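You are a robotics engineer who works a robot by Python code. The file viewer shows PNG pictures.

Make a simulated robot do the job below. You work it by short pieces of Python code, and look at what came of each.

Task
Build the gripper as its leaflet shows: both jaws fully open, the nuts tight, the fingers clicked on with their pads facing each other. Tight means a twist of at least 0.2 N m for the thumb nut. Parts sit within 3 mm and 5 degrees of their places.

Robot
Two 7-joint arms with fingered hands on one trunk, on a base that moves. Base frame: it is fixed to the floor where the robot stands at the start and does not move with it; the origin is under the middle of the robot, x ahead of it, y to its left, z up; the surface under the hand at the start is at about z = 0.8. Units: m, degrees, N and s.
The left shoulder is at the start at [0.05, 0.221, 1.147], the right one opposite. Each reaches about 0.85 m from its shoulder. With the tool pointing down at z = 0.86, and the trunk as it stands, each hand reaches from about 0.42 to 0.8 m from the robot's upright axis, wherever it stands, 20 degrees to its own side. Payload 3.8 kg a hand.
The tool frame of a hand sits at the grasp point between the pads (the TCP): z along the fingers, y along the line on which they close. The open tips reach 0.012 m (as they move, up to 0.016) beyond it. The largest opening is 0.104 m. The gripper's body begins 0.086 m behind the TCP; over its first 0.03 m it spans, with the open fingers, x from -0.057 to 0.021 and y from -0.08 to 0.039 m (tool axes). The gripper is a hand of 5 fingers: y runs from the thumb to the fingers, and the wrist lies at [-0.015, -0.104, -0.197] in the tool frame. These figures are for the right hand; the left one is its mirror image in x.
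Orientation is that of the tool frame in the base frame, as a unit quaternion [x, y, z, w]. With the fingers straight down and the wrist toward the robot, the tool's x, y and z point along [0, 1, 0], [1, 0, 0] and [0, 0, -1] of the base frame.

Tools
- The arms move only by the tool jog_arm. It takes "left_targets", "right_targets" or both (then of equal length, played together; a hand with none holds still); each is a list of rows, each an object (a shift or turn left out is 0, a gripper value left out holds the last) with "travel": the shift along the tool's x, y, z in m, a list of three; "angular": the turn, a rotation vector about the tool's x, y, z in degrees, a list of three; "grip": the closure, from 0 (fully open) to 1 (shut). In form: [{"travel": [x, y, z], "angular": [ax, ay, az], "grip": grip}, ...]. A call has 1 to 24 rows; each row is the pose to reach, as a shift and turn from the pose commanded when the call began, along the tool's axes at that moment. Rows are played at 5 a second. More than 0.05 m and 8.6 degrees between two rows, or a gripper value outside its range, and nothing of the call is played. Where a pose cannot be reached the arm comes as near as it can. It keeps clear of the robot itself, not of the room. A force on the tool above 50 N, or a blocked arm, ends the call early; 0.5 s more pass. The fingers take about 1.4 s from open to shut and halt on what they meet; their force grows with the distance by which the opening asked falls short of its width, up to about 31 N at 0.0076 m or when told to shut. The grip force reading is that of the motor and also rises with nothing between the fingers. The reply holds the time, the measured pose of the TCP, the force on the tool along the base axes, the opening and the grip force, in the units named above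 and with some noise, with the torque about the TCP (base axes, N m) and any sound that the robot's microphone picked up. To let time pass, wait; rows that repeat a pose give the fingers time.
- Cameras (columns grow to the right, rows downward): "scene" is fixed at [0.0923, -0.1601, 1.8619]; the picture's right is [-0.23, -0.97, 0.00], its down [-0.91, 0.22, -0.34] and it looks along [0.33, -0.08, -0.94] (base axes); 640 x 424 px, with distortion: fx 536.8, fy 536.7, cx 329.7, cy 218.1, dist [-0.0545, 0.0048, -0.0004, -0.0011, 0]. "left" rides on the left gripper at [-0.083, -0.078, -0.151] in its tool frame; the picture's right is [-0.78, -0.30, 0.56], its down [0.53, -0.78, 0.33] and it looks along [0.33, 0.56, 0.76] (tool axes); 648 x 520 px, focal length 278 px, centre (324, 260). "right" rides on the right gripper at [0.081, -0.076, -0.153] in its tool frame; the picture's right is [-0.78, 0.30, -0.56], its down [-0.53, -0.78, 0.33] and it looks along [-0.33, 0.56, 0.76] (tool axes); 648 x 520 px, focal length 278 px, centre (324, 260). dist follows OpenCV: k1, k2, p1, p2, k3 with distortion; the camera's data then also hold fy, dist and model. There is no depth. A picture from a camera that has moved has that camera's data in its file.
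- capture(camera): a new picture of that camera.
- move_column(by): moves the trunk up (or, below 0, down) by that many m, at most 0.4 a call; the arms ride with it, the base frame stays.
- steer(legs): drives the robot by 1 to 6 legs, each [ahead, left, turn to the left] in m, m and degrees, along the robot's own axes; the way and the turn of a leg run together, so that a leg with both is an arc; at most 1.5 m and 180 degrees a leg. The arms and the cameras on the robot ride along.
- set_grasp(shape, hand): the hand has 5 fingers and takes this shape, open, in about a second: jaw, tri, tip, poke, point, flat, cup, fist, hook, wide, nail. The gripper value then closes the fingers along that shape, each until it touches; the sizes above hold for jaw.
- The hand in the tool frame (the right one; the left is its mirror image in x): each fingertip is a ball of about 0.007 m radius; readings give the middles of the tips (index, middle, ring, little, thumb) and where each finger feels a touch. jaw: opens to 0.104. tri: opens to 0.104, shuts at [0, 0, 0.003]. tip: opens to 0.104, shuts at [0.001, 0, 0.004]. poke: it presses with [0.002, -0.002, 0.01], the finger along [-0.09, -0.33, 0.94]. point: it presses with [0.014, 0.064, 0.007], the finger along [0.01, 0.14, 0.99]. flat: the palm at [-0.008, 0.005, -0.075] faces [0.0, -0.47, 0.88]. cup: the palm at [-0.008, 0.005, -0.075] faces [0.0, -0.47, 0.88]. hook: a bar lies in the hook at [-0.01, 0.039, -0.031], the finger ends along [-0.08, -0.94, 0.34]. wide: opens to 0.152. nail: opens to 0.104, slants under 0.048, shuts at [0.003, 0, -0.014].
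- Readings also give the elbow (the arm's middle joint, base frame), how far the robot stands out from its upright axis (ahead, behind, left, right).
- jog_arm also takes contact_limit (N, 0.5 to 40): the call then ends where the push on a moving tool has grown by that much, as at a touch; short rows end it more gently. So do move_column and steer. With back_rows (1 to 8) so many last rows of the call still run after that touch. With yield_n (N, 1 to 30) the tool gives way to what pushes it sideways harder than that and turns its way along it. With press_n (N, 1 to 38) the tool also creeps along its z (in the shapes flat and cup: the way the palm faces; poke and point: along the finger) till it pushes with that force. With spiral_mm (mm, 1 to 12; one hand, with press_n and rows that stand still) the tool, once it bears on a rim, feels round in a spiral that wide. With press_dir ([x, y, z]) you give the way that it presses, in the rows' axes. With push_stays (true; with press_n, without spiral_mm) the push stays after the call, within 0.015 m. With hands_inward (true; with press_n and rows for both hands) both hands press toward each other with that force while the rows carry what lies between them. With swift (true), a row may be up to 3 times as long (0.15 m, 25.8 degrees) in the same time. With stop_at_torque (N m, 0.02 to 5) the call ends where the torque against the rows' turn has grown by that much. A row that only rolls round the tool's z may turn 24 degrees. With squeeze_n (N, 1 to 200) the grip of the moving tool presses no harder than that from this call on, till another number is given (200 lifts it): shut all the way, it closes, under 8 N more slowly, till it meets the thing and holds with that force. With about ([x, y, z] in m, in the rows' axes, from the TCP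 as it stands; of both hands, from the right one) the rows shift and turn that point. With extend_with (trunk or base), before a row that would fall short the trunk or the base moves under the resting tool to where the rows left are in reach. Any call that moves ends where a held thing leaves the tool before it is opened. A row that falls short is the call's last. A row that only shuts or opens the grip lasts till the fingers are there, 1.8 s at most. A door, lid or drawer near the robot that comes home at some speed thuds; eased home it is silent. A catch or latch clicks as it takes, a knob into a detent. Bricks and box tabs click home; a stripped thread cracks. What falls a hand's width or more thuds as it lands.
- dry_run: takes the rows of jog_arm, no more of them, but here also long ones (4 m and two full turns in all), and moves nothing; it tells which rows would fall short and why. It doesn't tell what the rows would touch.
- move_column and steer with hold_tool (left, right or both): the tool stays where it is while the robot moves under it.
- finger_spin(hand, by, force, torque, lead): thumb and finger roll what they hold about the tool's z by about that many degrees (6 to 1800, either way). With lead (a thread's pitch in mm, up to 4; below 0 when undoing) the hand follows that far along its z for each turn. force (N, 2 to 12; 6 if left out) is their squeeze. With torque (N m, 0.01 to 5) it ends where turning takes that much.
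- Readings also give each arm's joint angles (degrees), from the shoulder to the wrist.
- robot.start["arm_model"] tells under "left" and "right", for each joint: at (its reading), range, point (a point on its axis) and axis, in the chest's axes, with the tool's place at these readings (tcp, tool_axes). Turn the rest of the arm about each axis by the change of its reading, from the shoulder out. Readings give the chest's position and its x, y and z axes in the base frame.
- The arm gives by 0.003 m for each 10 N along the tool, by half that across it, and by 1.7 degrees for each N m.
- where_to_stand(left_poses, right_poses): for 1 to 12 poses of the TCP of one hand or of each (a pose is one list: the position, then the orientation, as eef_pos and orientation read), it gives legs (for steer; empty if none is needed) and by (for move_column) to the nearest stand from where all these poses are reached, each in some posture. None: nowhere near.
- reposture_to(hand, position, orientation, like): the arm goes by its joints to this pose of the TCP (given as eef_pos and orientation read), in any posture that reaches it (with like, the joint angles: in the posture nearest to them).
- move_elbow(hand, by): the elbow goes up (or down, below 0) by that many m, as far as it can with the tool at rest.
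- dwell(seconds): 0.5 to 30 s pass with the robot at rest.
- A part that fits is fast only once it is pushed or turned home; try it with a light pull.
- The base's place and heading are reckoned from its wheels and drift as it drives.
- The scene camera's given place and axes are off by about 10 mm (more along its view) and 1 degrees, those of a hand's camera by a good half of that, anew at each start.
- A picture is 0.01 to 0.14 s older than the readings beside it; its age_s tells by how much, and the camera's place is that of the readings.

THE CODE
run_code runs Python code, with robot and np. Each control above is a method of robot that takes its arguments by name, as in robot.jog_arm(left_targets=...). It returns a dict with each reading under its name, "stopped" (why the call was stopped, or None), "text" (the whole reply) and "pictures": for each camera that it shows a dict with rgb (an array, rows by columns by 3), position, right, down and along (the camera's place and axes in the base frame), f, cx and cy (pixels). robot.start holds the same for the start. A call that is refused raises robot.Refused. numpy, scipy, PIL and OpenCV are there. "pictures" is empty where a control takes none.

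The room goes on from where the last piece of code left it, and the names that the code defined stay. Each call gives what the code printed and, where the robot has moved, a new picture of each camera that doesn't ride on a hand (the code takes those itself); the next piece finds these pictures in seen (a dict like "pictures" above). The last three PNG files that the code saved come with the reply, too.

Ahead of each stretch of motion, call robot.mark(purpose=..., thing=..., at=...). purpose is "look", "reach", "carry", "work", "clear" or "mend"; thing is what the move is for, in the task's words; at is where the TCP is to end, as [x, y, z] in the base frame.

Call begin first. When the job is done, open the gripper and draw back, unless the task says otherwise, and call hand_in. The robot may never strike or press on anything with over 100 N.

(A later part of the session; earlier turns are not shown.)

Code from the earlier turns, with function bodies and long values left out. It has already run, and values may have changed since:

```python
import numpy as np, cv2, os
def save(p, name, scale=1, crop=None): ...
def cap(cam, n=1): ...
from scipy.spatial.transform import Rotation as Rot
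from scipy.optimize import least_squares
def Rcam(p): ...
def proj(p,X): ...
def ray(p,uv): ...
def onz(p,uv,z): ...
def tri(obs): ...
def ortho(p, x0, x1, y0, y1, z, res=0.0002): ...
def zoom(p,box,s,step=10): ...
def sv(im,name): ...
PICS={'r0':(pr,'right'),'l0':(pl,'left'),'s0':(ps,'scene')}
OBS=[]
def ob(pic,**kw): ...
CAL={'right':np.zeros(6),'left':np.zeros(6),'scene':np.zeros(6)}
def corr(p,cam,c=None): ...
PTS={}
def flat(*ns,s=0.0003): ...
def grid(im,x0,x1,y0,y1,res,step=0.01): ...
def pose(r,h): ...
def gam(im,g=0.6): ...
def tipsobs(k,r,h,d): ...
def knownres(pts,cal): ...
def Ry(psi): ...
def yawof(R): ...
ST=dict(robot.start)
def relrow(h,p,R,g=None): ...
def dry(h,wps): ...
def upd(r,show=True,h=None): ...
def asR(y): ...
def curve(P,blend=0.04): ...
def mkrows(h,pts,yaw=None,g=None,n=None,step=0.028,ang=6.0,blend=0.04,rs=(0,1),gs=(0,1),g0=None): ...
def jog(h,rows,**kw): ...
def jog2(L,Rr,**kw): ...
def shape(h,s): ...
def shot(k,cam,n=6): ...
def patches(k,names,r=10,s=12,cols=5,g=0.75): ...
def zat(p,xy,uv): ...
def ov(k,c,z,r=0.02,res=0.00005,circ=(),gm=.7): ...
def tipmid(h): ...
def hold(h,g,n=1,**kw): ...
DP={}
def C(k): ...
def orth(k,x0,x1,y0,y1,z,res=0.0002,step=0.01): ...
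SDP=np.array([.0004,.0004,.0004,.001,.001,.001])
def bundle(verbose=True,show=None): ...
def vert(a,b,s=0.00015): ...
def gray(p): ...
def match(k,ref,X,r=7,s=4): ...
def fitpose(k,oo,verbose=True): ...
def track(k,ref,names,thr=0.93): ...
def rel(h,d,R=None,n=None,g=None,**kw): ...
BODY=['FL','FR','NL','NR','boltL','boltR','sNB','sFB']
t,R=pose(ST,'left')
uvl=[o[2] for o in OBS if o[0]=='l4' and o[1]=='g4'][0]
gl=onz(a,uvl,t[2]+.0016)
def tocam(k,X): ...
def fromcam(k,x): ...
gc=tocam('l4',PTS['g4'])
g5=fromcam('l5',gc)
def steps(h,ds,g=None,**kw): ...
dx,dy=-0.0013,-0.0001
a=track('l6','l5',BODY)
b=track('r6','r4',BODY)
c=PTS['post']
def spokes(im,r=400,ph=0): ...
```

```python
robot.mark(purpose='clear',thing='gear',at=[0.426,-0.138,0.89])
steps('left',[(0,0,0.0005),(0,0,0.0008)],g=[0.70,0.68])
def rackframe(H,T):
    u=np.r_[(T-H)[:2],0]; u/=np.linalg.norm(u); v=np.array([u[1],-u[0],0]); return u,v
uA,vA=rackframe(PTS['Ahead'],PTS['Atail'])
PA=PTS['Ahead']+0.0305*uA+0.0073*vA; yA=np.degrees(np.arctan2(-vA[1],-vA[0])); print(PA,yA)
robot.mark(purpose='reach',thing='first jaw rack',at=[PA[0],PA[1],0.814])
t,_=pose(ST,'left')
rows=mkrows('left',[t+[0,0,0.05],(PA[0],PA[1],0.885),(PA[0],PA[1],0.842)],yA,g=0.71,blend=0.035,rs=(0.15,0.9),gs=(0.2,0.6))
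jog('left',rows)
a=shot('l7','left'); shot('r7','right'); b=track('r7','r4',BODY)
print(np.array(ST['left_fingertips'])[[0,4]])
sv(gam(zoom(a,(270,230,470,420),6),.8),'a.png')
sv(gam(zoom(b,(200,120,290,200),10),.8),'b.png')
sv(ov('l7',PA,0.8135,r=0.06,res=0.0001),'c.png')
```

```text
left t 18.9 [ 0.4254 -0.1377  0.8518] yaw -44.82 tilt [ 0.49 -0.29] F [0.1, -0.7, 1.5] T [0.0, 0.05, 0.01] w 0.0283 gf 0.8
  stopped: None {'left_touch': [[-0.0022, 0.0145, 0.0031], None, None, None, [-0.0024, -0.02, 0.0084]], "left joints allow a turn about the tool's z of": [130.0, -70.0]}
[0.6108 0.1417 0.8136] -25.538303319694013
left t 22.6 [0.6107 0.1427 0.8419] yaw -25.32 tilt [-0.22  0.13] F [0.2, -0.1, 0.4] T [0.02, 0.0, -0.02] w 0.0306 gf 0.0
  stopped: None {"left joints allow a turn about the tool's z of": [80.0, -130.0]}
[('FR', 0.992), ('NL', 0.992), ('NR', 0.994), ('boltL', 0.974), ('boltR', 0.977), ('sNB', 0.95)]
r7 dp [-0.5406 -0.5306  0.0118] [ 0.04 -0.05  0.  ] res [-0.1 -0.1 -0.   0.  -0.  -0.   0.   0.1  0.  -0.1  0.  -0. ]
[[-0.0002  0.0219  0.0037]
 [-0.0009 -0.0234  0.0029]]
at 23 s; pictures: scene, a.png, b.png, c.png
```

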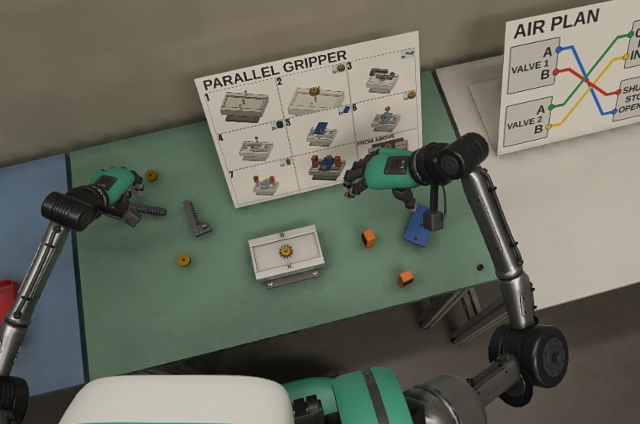

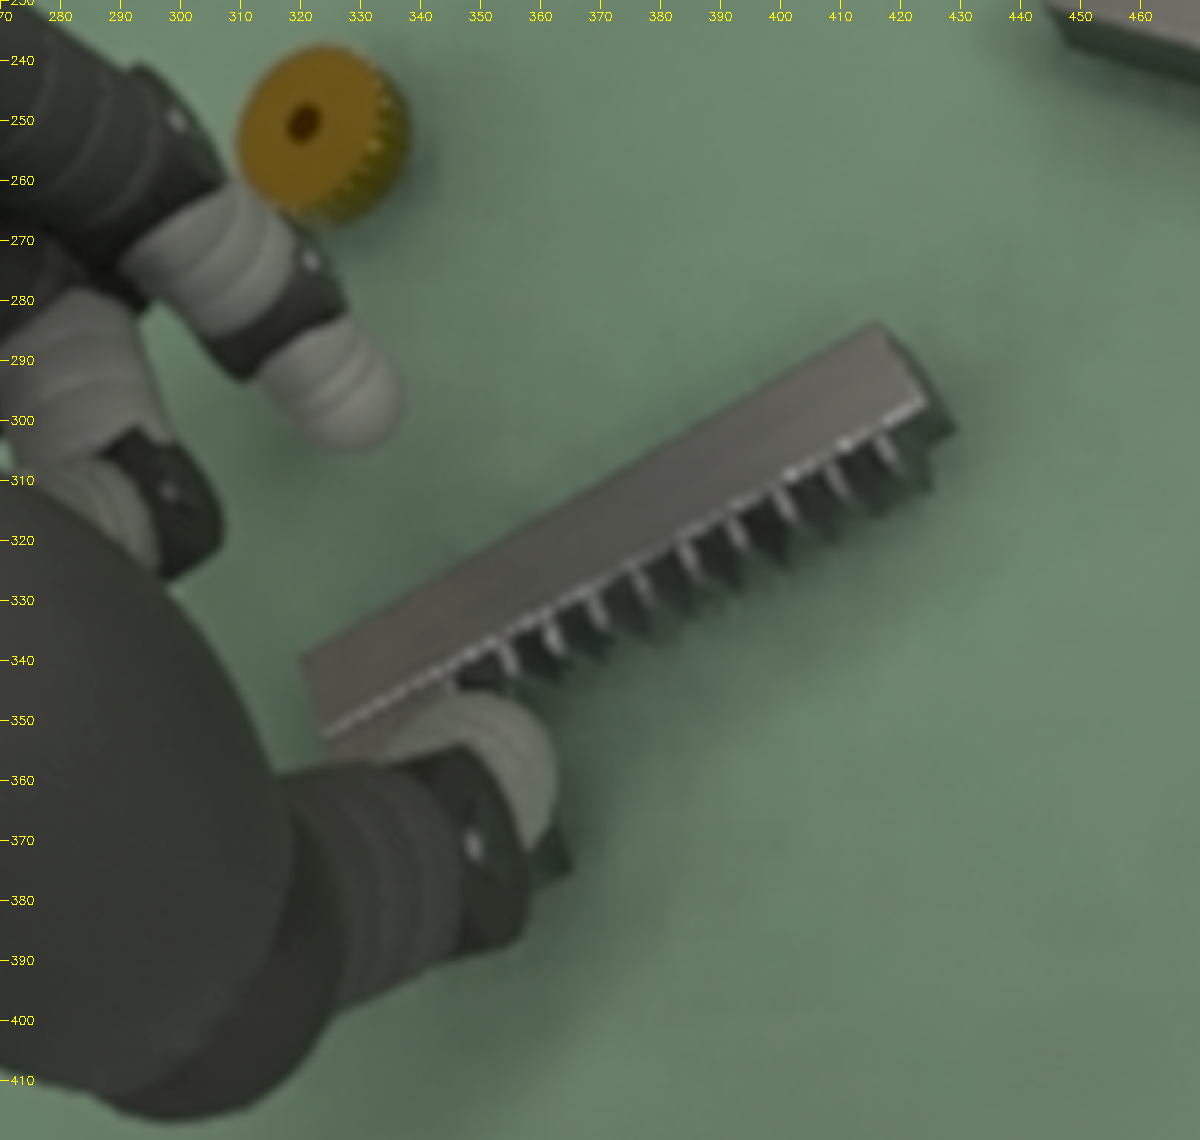

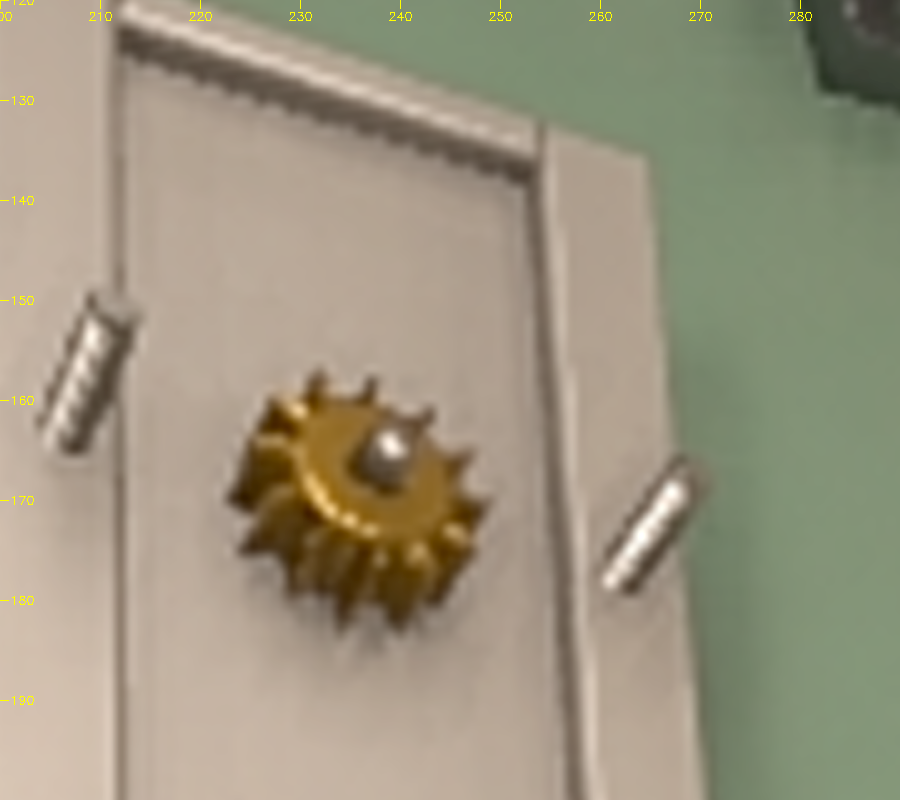

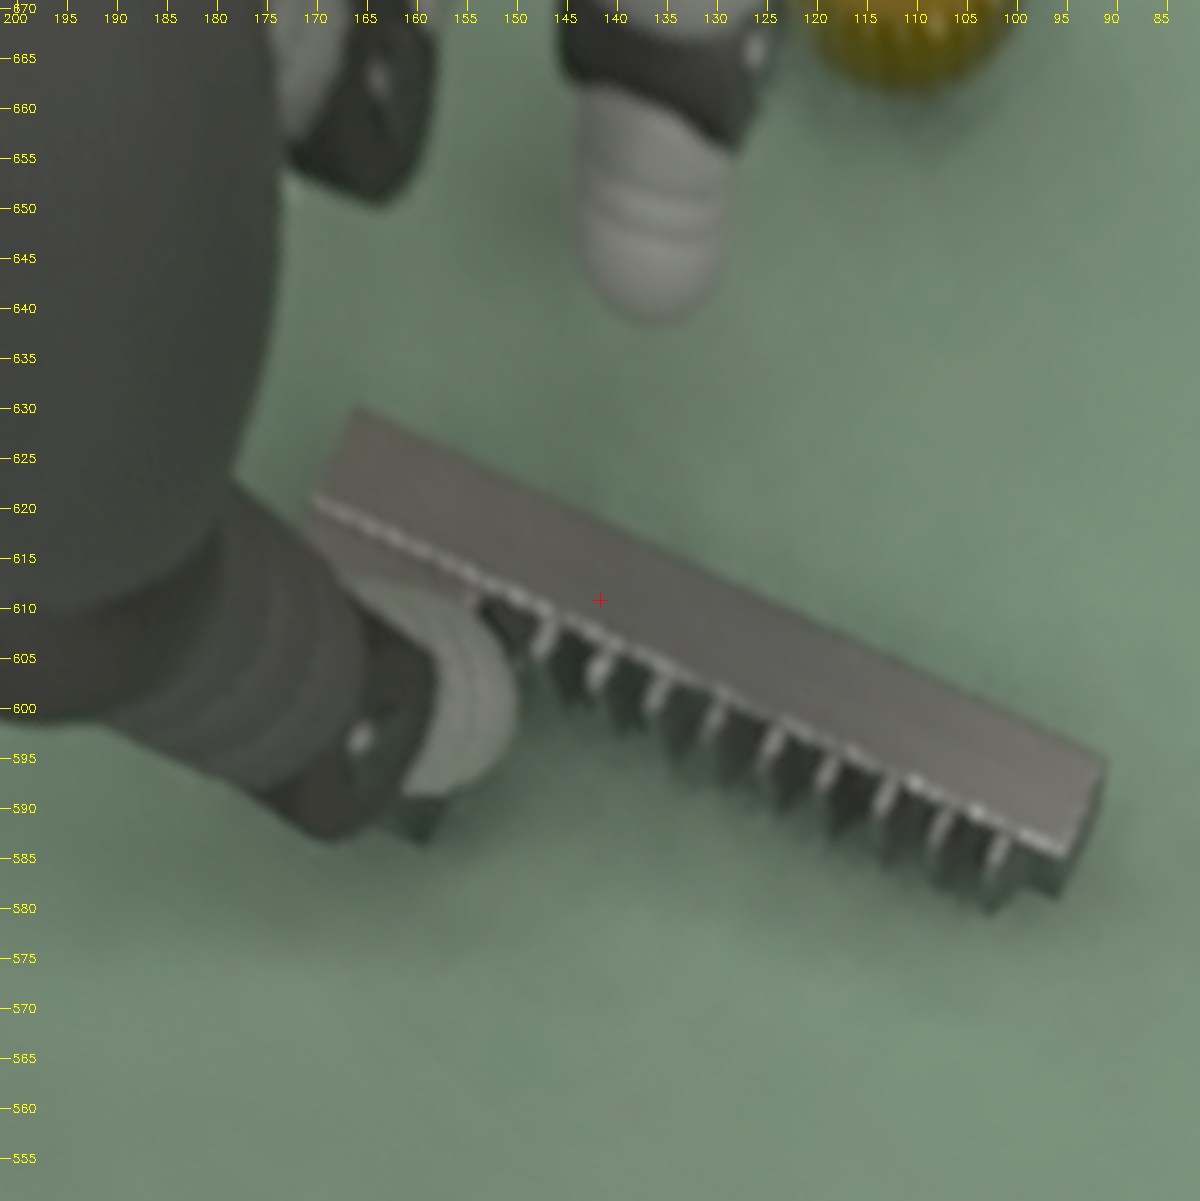

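```python
ob('l7',Ahead=(319.6,339.7),Atail=(415.8,283.2),nutF=(320.6,250.4))
jog('left',mkrows('left',[(PA[0],PA[1]+0.0002,0.8138)],yA,n=4))
hold('left',1.0,squeeze_n=10)
print(np.array(ST['left_fingertips'])[[0,4]])
a=shot('l8','left')
sv(gam(zoom(a,(270,230,470,420),6),.8),'a.png')
sv(ov('l8',PA,0.8135,r=0.06,res=0.0001),'c.png')
```

```text
left t 24.0 [0.6103 0.1414 0.8136] yaw -25.48 tilt [0.1  0.06] F [-0.4, 0.3, 0.3] T [-0.01, -0.03, 0.01] w 0.0306 gf 0.0
  stopped: None {"left joints allow a turn about the tool's z of": [80.0, -130.0]}
left t 25.7 [0.6105 0.1414 0.8138] yaw -25.48 tilt [ 0.16 -0.04] F [-0.3, 0.1, -0.2] T [-0.02, -0.01, 0.02] w 0.0093 gf 10.0
  stopped: None {'left_mean force': [0.13, -0.14, 0.23], 'left_touch': [[-0.0015, 0.0051, 0.0041], None, None, None, [0.0002, -0.0113, 0.0026]], 'right_mean force': [0.0, -0.06, -0.1], "left joints allow a turn about the tool's z of": [80.0, -130.0]}
[[-0.0006  0.0095  0.0037]
 [-0.0004 -0.0164  0.0036]]
at 26 s; pictures: scene, a.png, c.png
```

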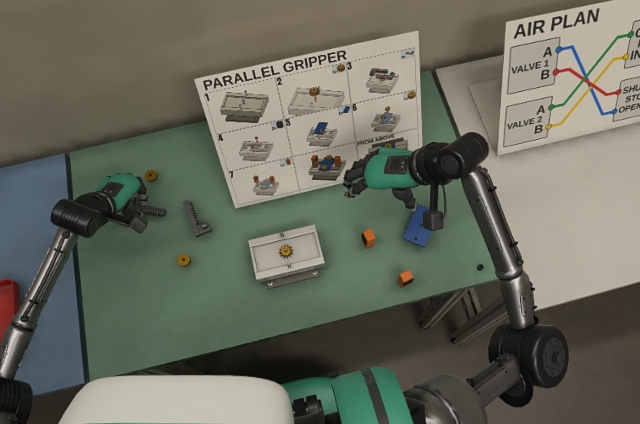

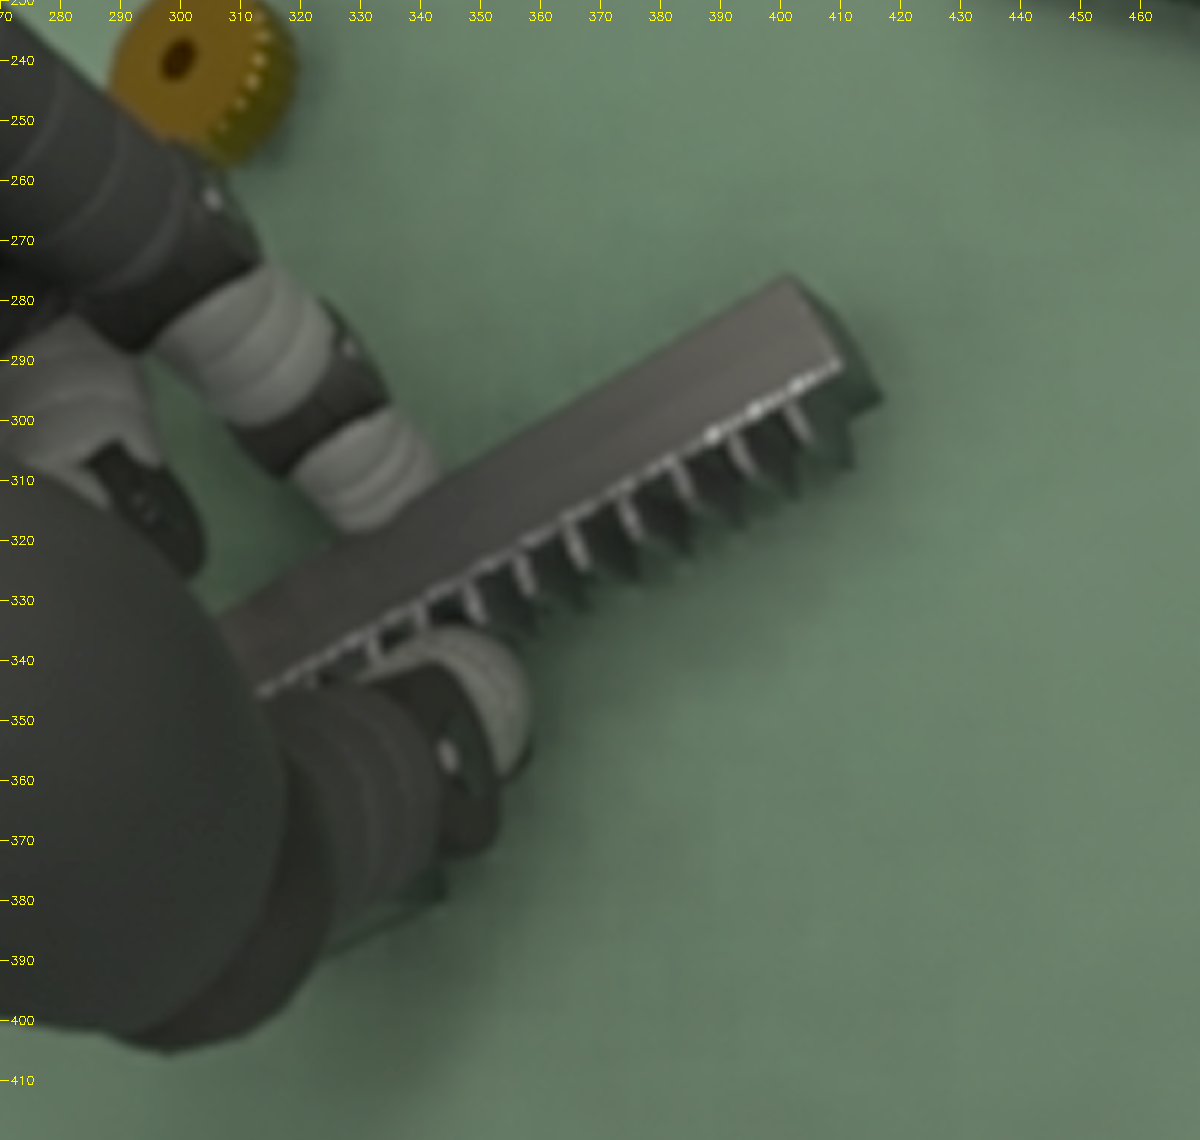

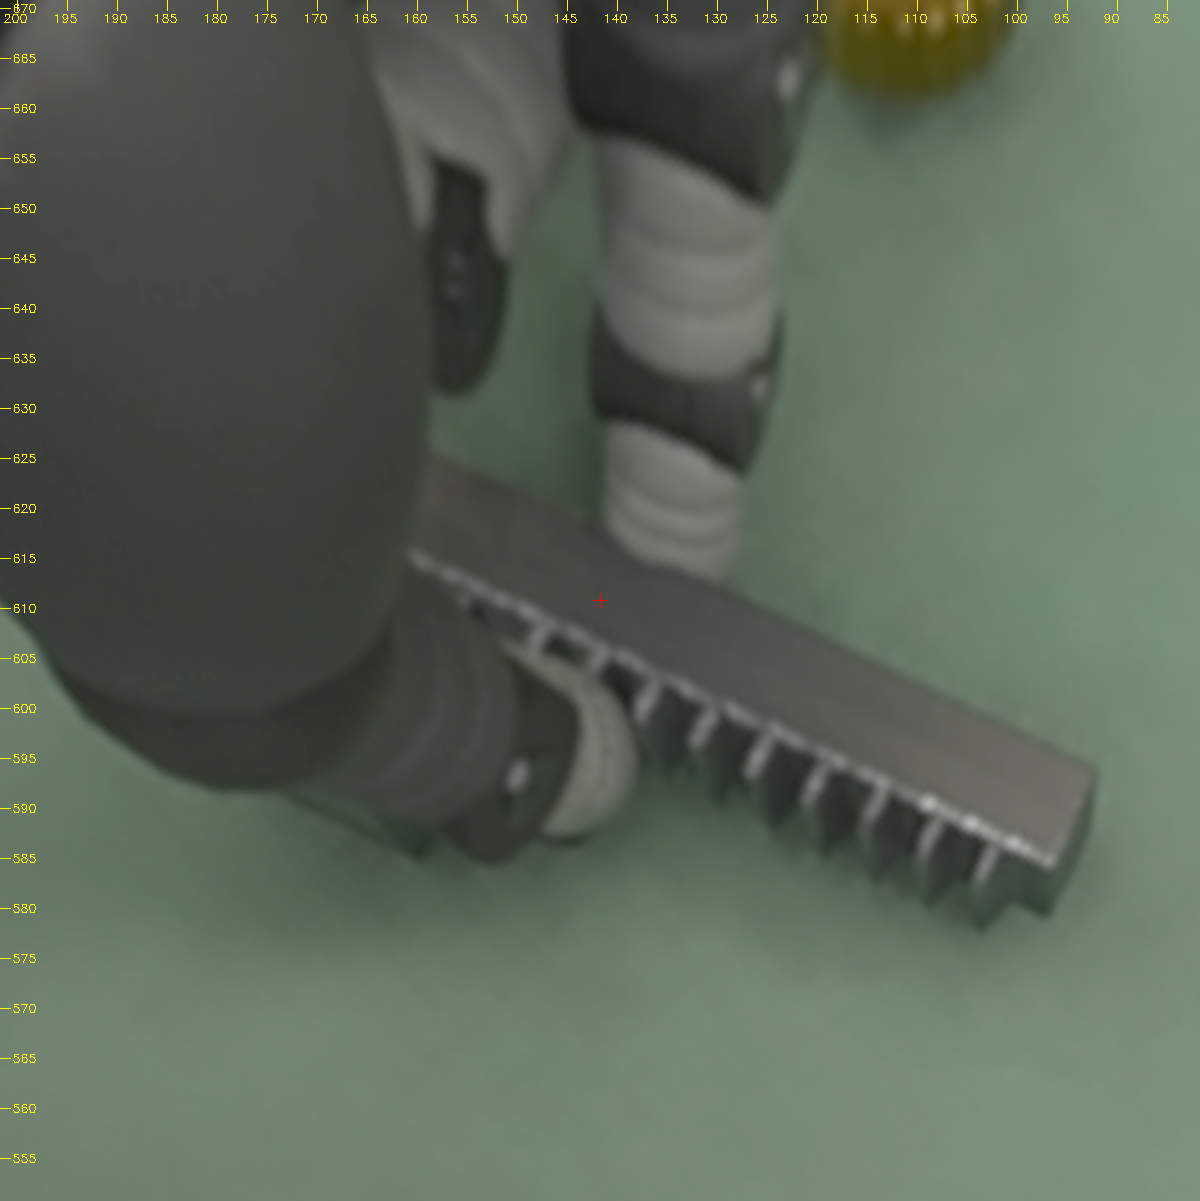

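```python
robot.mark(purpose='carry',thing='first jaw rack',at=[0.4463,-0.1091,0.857])
t,_=pose(ST,'left')
rows=mkrows('left',[t+[0,0,0.07],(0.4463,-0.1091,0.915),(0.4463,-0.1091,0.886)],0.15,blend=0.04,rs=(0.12,0.85),step=0.025)
print(len(rows),robot.dry_run(left_targets=rows)['text'])
jog('left',rows)
a=shot('l9','left'); shot('r9','right'); b=track('r9','r4',BODY); a=track('l9','l4',BODY)
print(np.array(ST['left_fingertips'])[[0,4]],ST['left_joint angles'])
sv(gam(zoom(a,(270,220,510,450),5),.8),'a.png')
sv(gam(zoom(b,(180,85,310,235),8),.8),'b.png')
```

```text
17 every row is in reach
left fingertips at the last pose, as now bent (base frame): [[0.456, -0.109, 0.882], [0.442, -0.101, 0.939], [0.439, -0.084, 0.947], [0.438, -0.073, 0.953], [0.43, -0.108, 0.883]]
left t 29.6 [ 0.4469 -0.109   0.8857] yaw -0.16 tilt [0.   0.32] F [-0.2, 0.1, -1.2] T [0.02, 0.01, -0.01] w 0.0093 gf 9.8
  stopped: None {'left_touch': [[-0.0003, 0.0062, 0.0032], None, None, None, [-0.0012, -0.0097, 0.0028]], "left joints allow a turn about the tool's z of": [190.0, -100.0]}
[('FR', 0.991), ('NL', 0.984), ('NR', 0.994), ('boltL', 0.954), ('boltR', 0.97), ('sNB', 0.967)]
r9 dp [-0.7309 -0.5982 -0.033 ] [ 0.03 -0.05  0.02] res [-0.  -0.1  0.1 -0.  -0.1 -0.1  0.   0.   0.  -0.1 -0.1  0.4]
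[('FR', 0.988), ('NL', 0.996), ('NR', 0.976)]
l9 dp [-0.2062  0.3854 -1.0252] [-0.15 -0.03 -0.03] res [ 0.   0.  -0.   0.2 -0.  -0.1]
[[-0.0006  0.0095  0.0037]
 [-0.0004 -0.0164  0.0036]] [67.5, 6.1, -74.9, 102.7, 23.7, -102.1, 78.6]
at 30 s; pictures: scene, a.png, b.png
```

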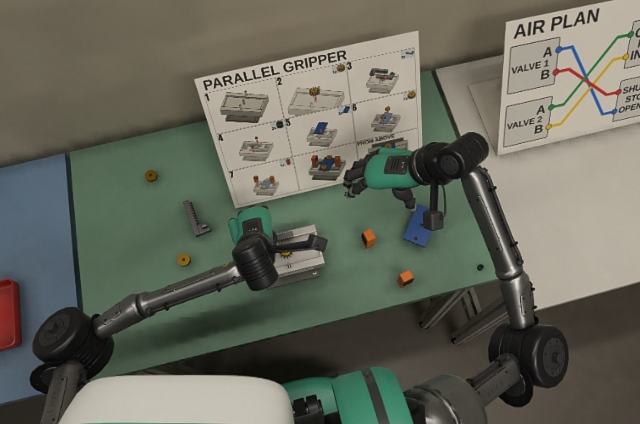

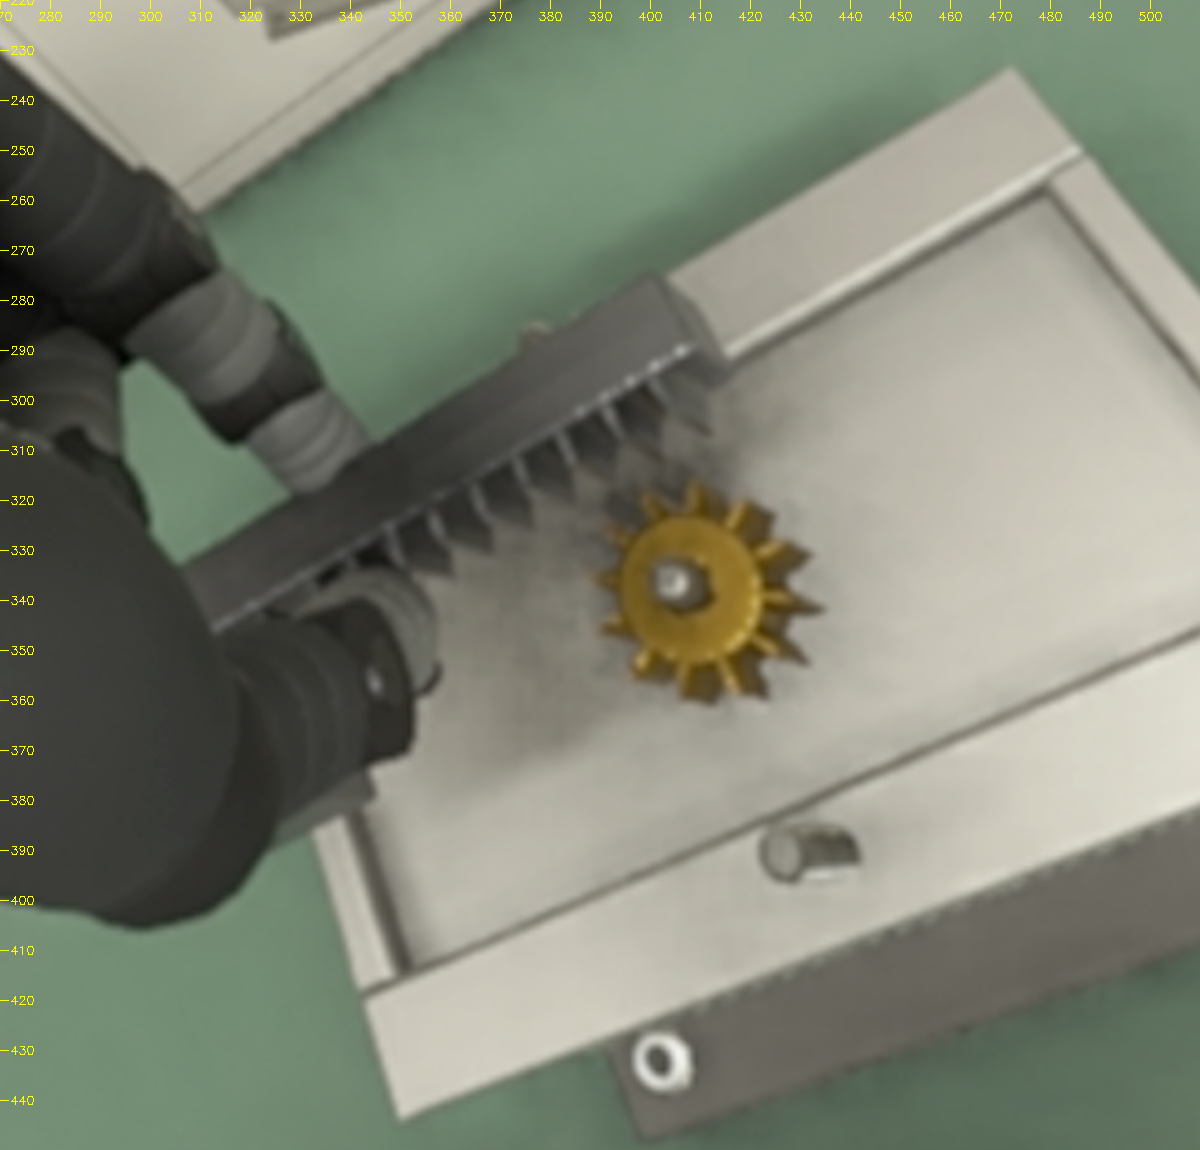

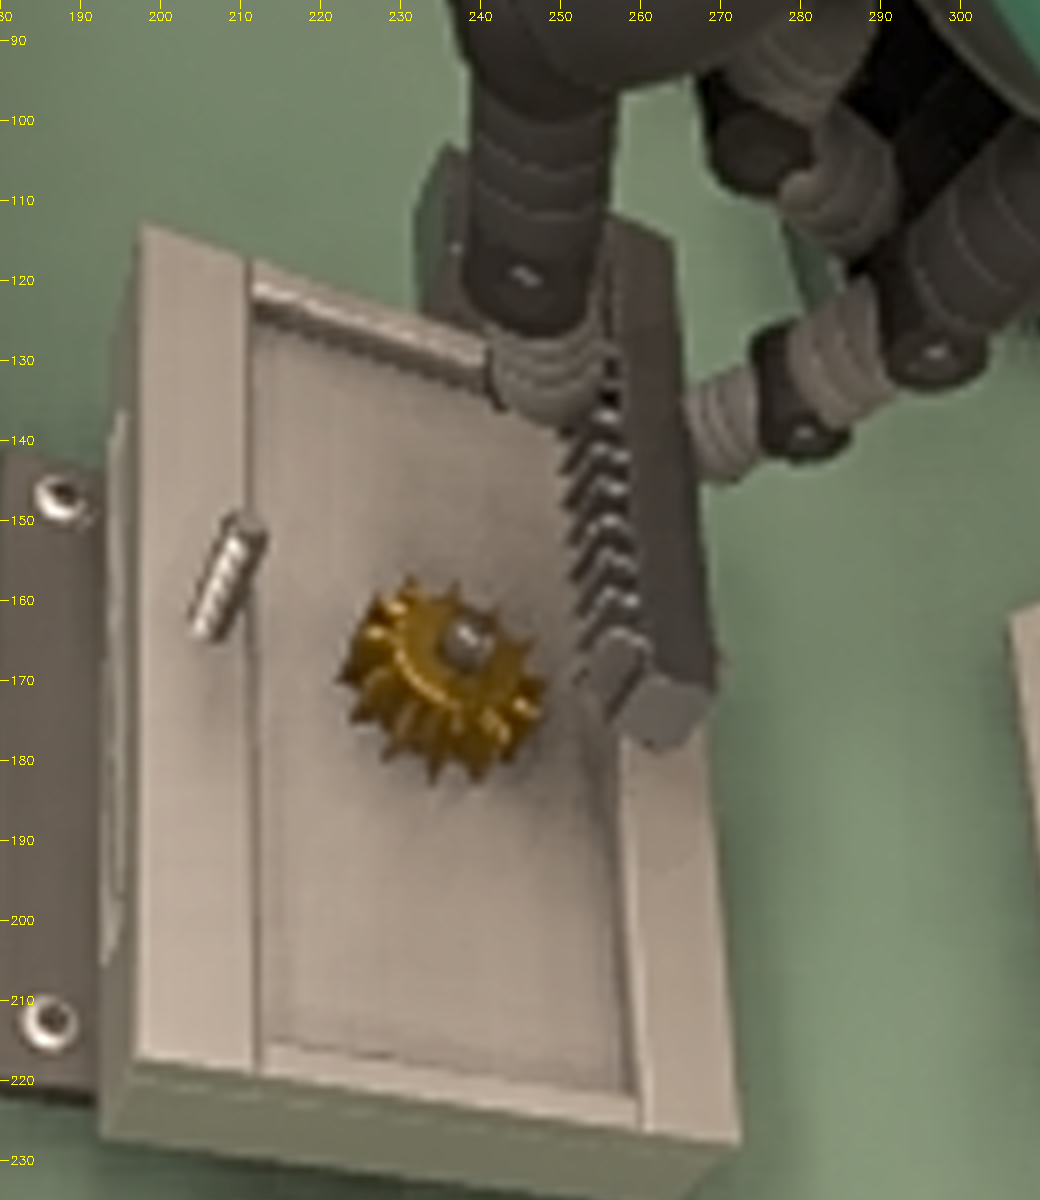

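```python
RL,RW,RH,HU,HV=83.7,10.7,12.5,20.,35.
def rackR(yaw,pitch=0,roll=0):  # columns u,v,w(up); u=(cos,sin), v=(sin,-cos)
    return Rot.from_euler('zyx',[0,0,0]).__class__.from_euler('ZYX',[yaw,pitch,roll],degrees=True).as_matrix()@np.diag([1,-1,1.])
def rackpts(x,M): return x[:3]+(np.atleast_2d(M)/1000.)@rackR(*x[3:]).T
def rackwire():
    top=[(0,0),(RL,0),(RL,RW),(HU,RW),(HU,HV),(0,HV)]; E=[]
    for i in range(6):
        a,b=top[i],top[(i+1)%6]
        E+=[((*a,0),(*b,0)),((*a,-RH),(*b,-RH)),((*a,0),(*a,-RH))]
    for k in range(9):
        u=27.4+6.283*k; E+=[((u,RW,0),(u,15.3,0)),((u,15.3,0),(u,15.3,-RH))]
    return E
def drawwire(k,box,s,segs,g=.7,col=(255,0,0)):
    p=C(k); im=gam(zoom(p,box,s),g).copy()
    for a,b in segs:
        q=(proj(p,np.array([a,b]))-box[:2])*s
        cv2.line(im,tuple(np.round(q[0]*16).astype(int)),tuple(np.round(q[1]*16).astype(int)),col,1,cv2.LINE_AA,4)
    return im
def rsegs(x): return [tuple(rackpts(x,[a,b])) for a,b in rackwire()]
def fitrack(x0,oo,prior=None):
    def res(x):
        r=[proj(C(k),rackpts(x,M))[0]-np.array(uv) for k,M,uv in oo]
        return np.r_[np.concatenate(r), (x-x0)/np.array([.005,.005,.005,5,5,5] if prior is None else prior)]
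    s=least_squares(res,x0,x_scale=[.001]*3+[1]*3); print('rack',s.x,'res',s.fun[:-6].round(1)); return s.x
MT={'T1':(RL,0,0),'T2':(RL,RW,0),'T3':(RL,RW,-RH),'T4':(RL,0,-RH),'H1':(0,0,0),'H2':(0,HV,0),'H3':(HU,HV,-RH),'H4':(HU,HV,0),'H5':(0,HV,-RH),'t8':(77.7,15.3,-RH)}
x8=fitrack(np.array([.6294,.167,.8133,-115.5,0,0]),[('l8',MT['T1'],(401.8,275.5)),('l8',MT['T2'],(410,290.5)),('l8',MT['T3'],(417.2,296.5)),('l8',MT['H3'],(344.5,379.8)),('l8',MT['t8'],(412.3,308.3))],[.005,.005,.0003,5,.1,.1])
x9=fitrack(np.array([.4524,-.0778,.8855,-90,0,0]),[('l9',MT['T1'],(401.2,274.2)),('l9',MT['T2'],(408.6,288.9)),('l9',MT['T3'],(415.4,296.2)),('l9',MT['H3'],(345,378.6)),('l9',MT['t8'],(412.2,307.3)),
  ('r9',MT['T1'],(269.7,171.8)),('r9',MT['T2'],(261.3,169.2)),('r9',MT['H1'],(263.9,115.3)),('r9',MT['H2'],(236,103))])
sv(drawwire('l9',(290,260,440,400),8,rsegs(x9)),'a.png'); sv(drawwire('r9',(220,95,290,190),12,rsegs(x9)),'b.png')
c=PTS['post']; sv(np.hstack([spokes(ov('l9',c,0.8545,circ=(.0095,.0135))),spokes(ov('l9',c,0.8415,circ=(.0135,)))]),'c.png')
```

```text
rack [   0.6303    0.1672    0.8133 -115.8651   -0.0011   -0.0034] res [-0.   0.1  0.3  0.5 -0.  -0.1  0.3 -0.1 -0.4 -0.4]
rack [  0.4526  -0.0762   0.8826 -90.4847  -1.8634  -2.4681] res [-0.7  0.2  0.1  0.7  1.3 -0.8 -0.1  0.2 -0.8 -0.3  0.1  0.4 -0.5  0.1  0.4  0.  -0.2 -0.3]
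at 30 s; pictures: a.png, b.png, c.png
```

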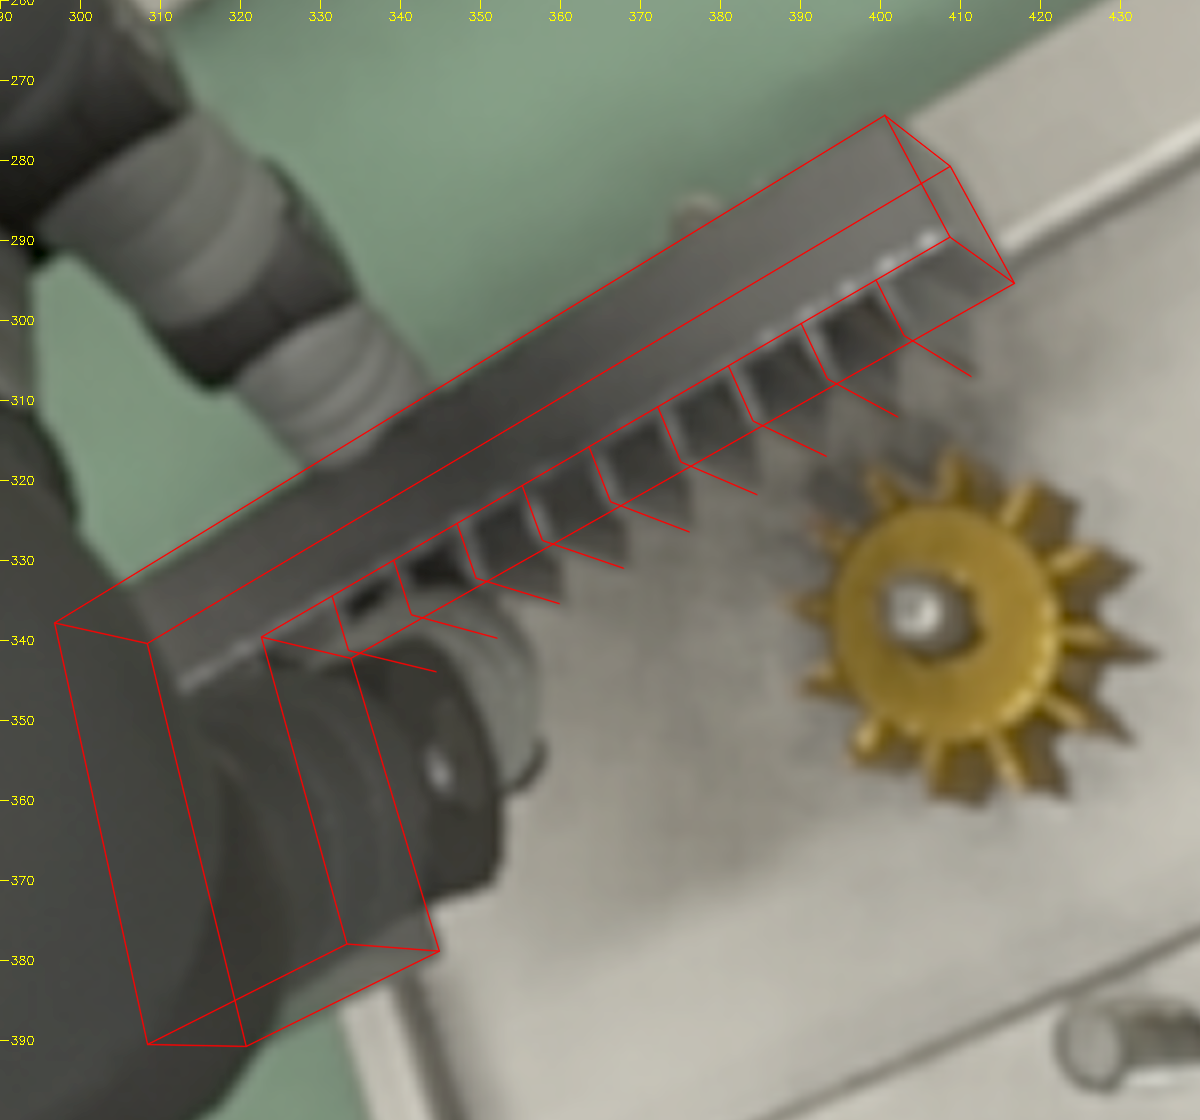

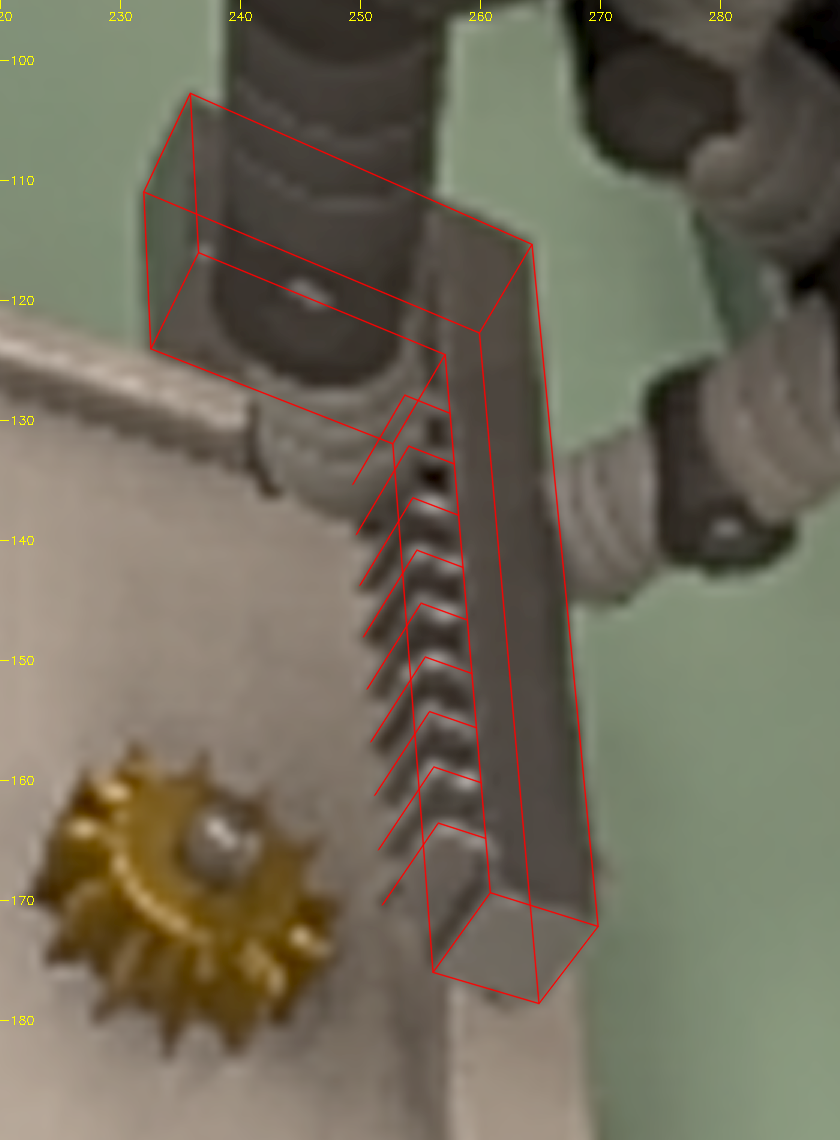

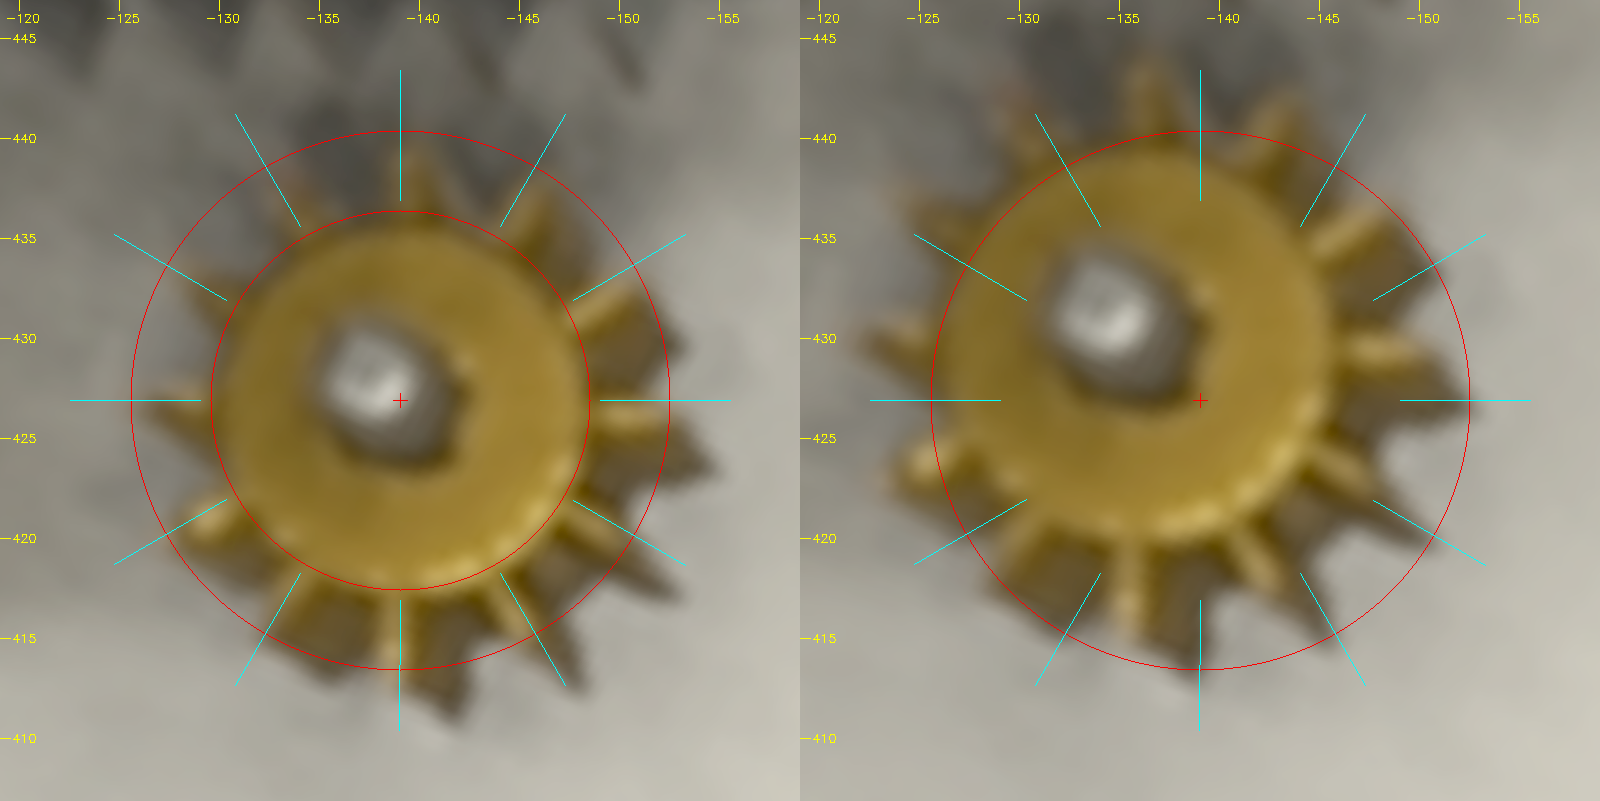

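```python
def movecorr(h,d,rv=(0,0,0),n=4,**kw):
    t,Rc=pose(ST,h); R=Rot.from_rotvec(np.radians(rv))*Rc
    return jog(h,mkrows(h,[t+np.array(d)],R,n=n),**kw)
def rack_in_cam(k,x):
    p=C(k); return tocam(k,x[:3]),Rcam(p).T@rackR(*x[3:])
def rack_from_cam(k,rc):
    p=C(k); R=Rcam(p)@rc[1]@np.diag([1,-1,1.]); return np.r_[fromcam(k,rc[0]),Rot.from_matrix(R).as_euler('ZYX',degrees=True)]
rc=rack_in_cam('l9',x9)
# tail (toward -y) must go down: rotate about +x
movecorr('left',[0,-0.002,-0.014],(1.4,0,0.6))
shot('l10','left'); shot('r10','right'); b=track('r10','r4',BODY); a=track('l10','l9',BODY+['sNT'])
x10=rack_from_cam('l10',rc); print(x10, rackpts(x10,[MT['T1'],MT['H2']]))
sv(drawwire('l10',(290,260,440,400),8,rsegs(x10)),'a.png'); sv(drawwire('r10',(215,105,285,200),12,rsegs(x10)),'b.png')
```

```text
left t 30.9 [ 0.4471 -0.1101  0.8719] yaw 0.49 tilt [-0.25  1.54] F [1.0, 0.1, -1.6] T [0.0, 0.02, 0.01] w 0.0093 gf 9.7
  stopped: None {'left_touch': [[-0.0009, 0.0054, 0.0032], None, None, None, [-0.0011, -0.0099, 0.0028]], "left joints allow a turn about the tool's z of": [180.0, -90.0]}
[('FR', 0.992), ('NL', 0.982), ('NR', 0.993), ('boltL', 0.949), ('boltR', 0.967), ('sNB', 0.966)]
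r10 dp [-0.723  -0.5921 -0.0247] [ 0.04 -0.05  0.02] res [-0.  -0.1  0.1  0.  -0.1 -0.1  0.  -0.   0.  -0.1 -0.1  0.4]
[('FR', 0.995), ('NL', 0.998), ('NR', 0.998), ('boltL', 0.987), ('boltR', 0.984), ('sNB', 0.974)]
l10 dp [ 0.0719 -0.7273 -1.5247] [-0.    0.03 -0.04] res [ 0.  -0.1  0.  -0.  -0.  -0.1 -0.   0.   0.1  0.1 -0.   0.1]
[  0.4509  -0.0776   0.8705 -89.9829  -0.7243  -2.6619] [[ 0.451  -0.1613  0.8716]
 [ 0.416  -0.0776  0.8722]]
at 31 s; pictures: scene, a.png, b.png
```

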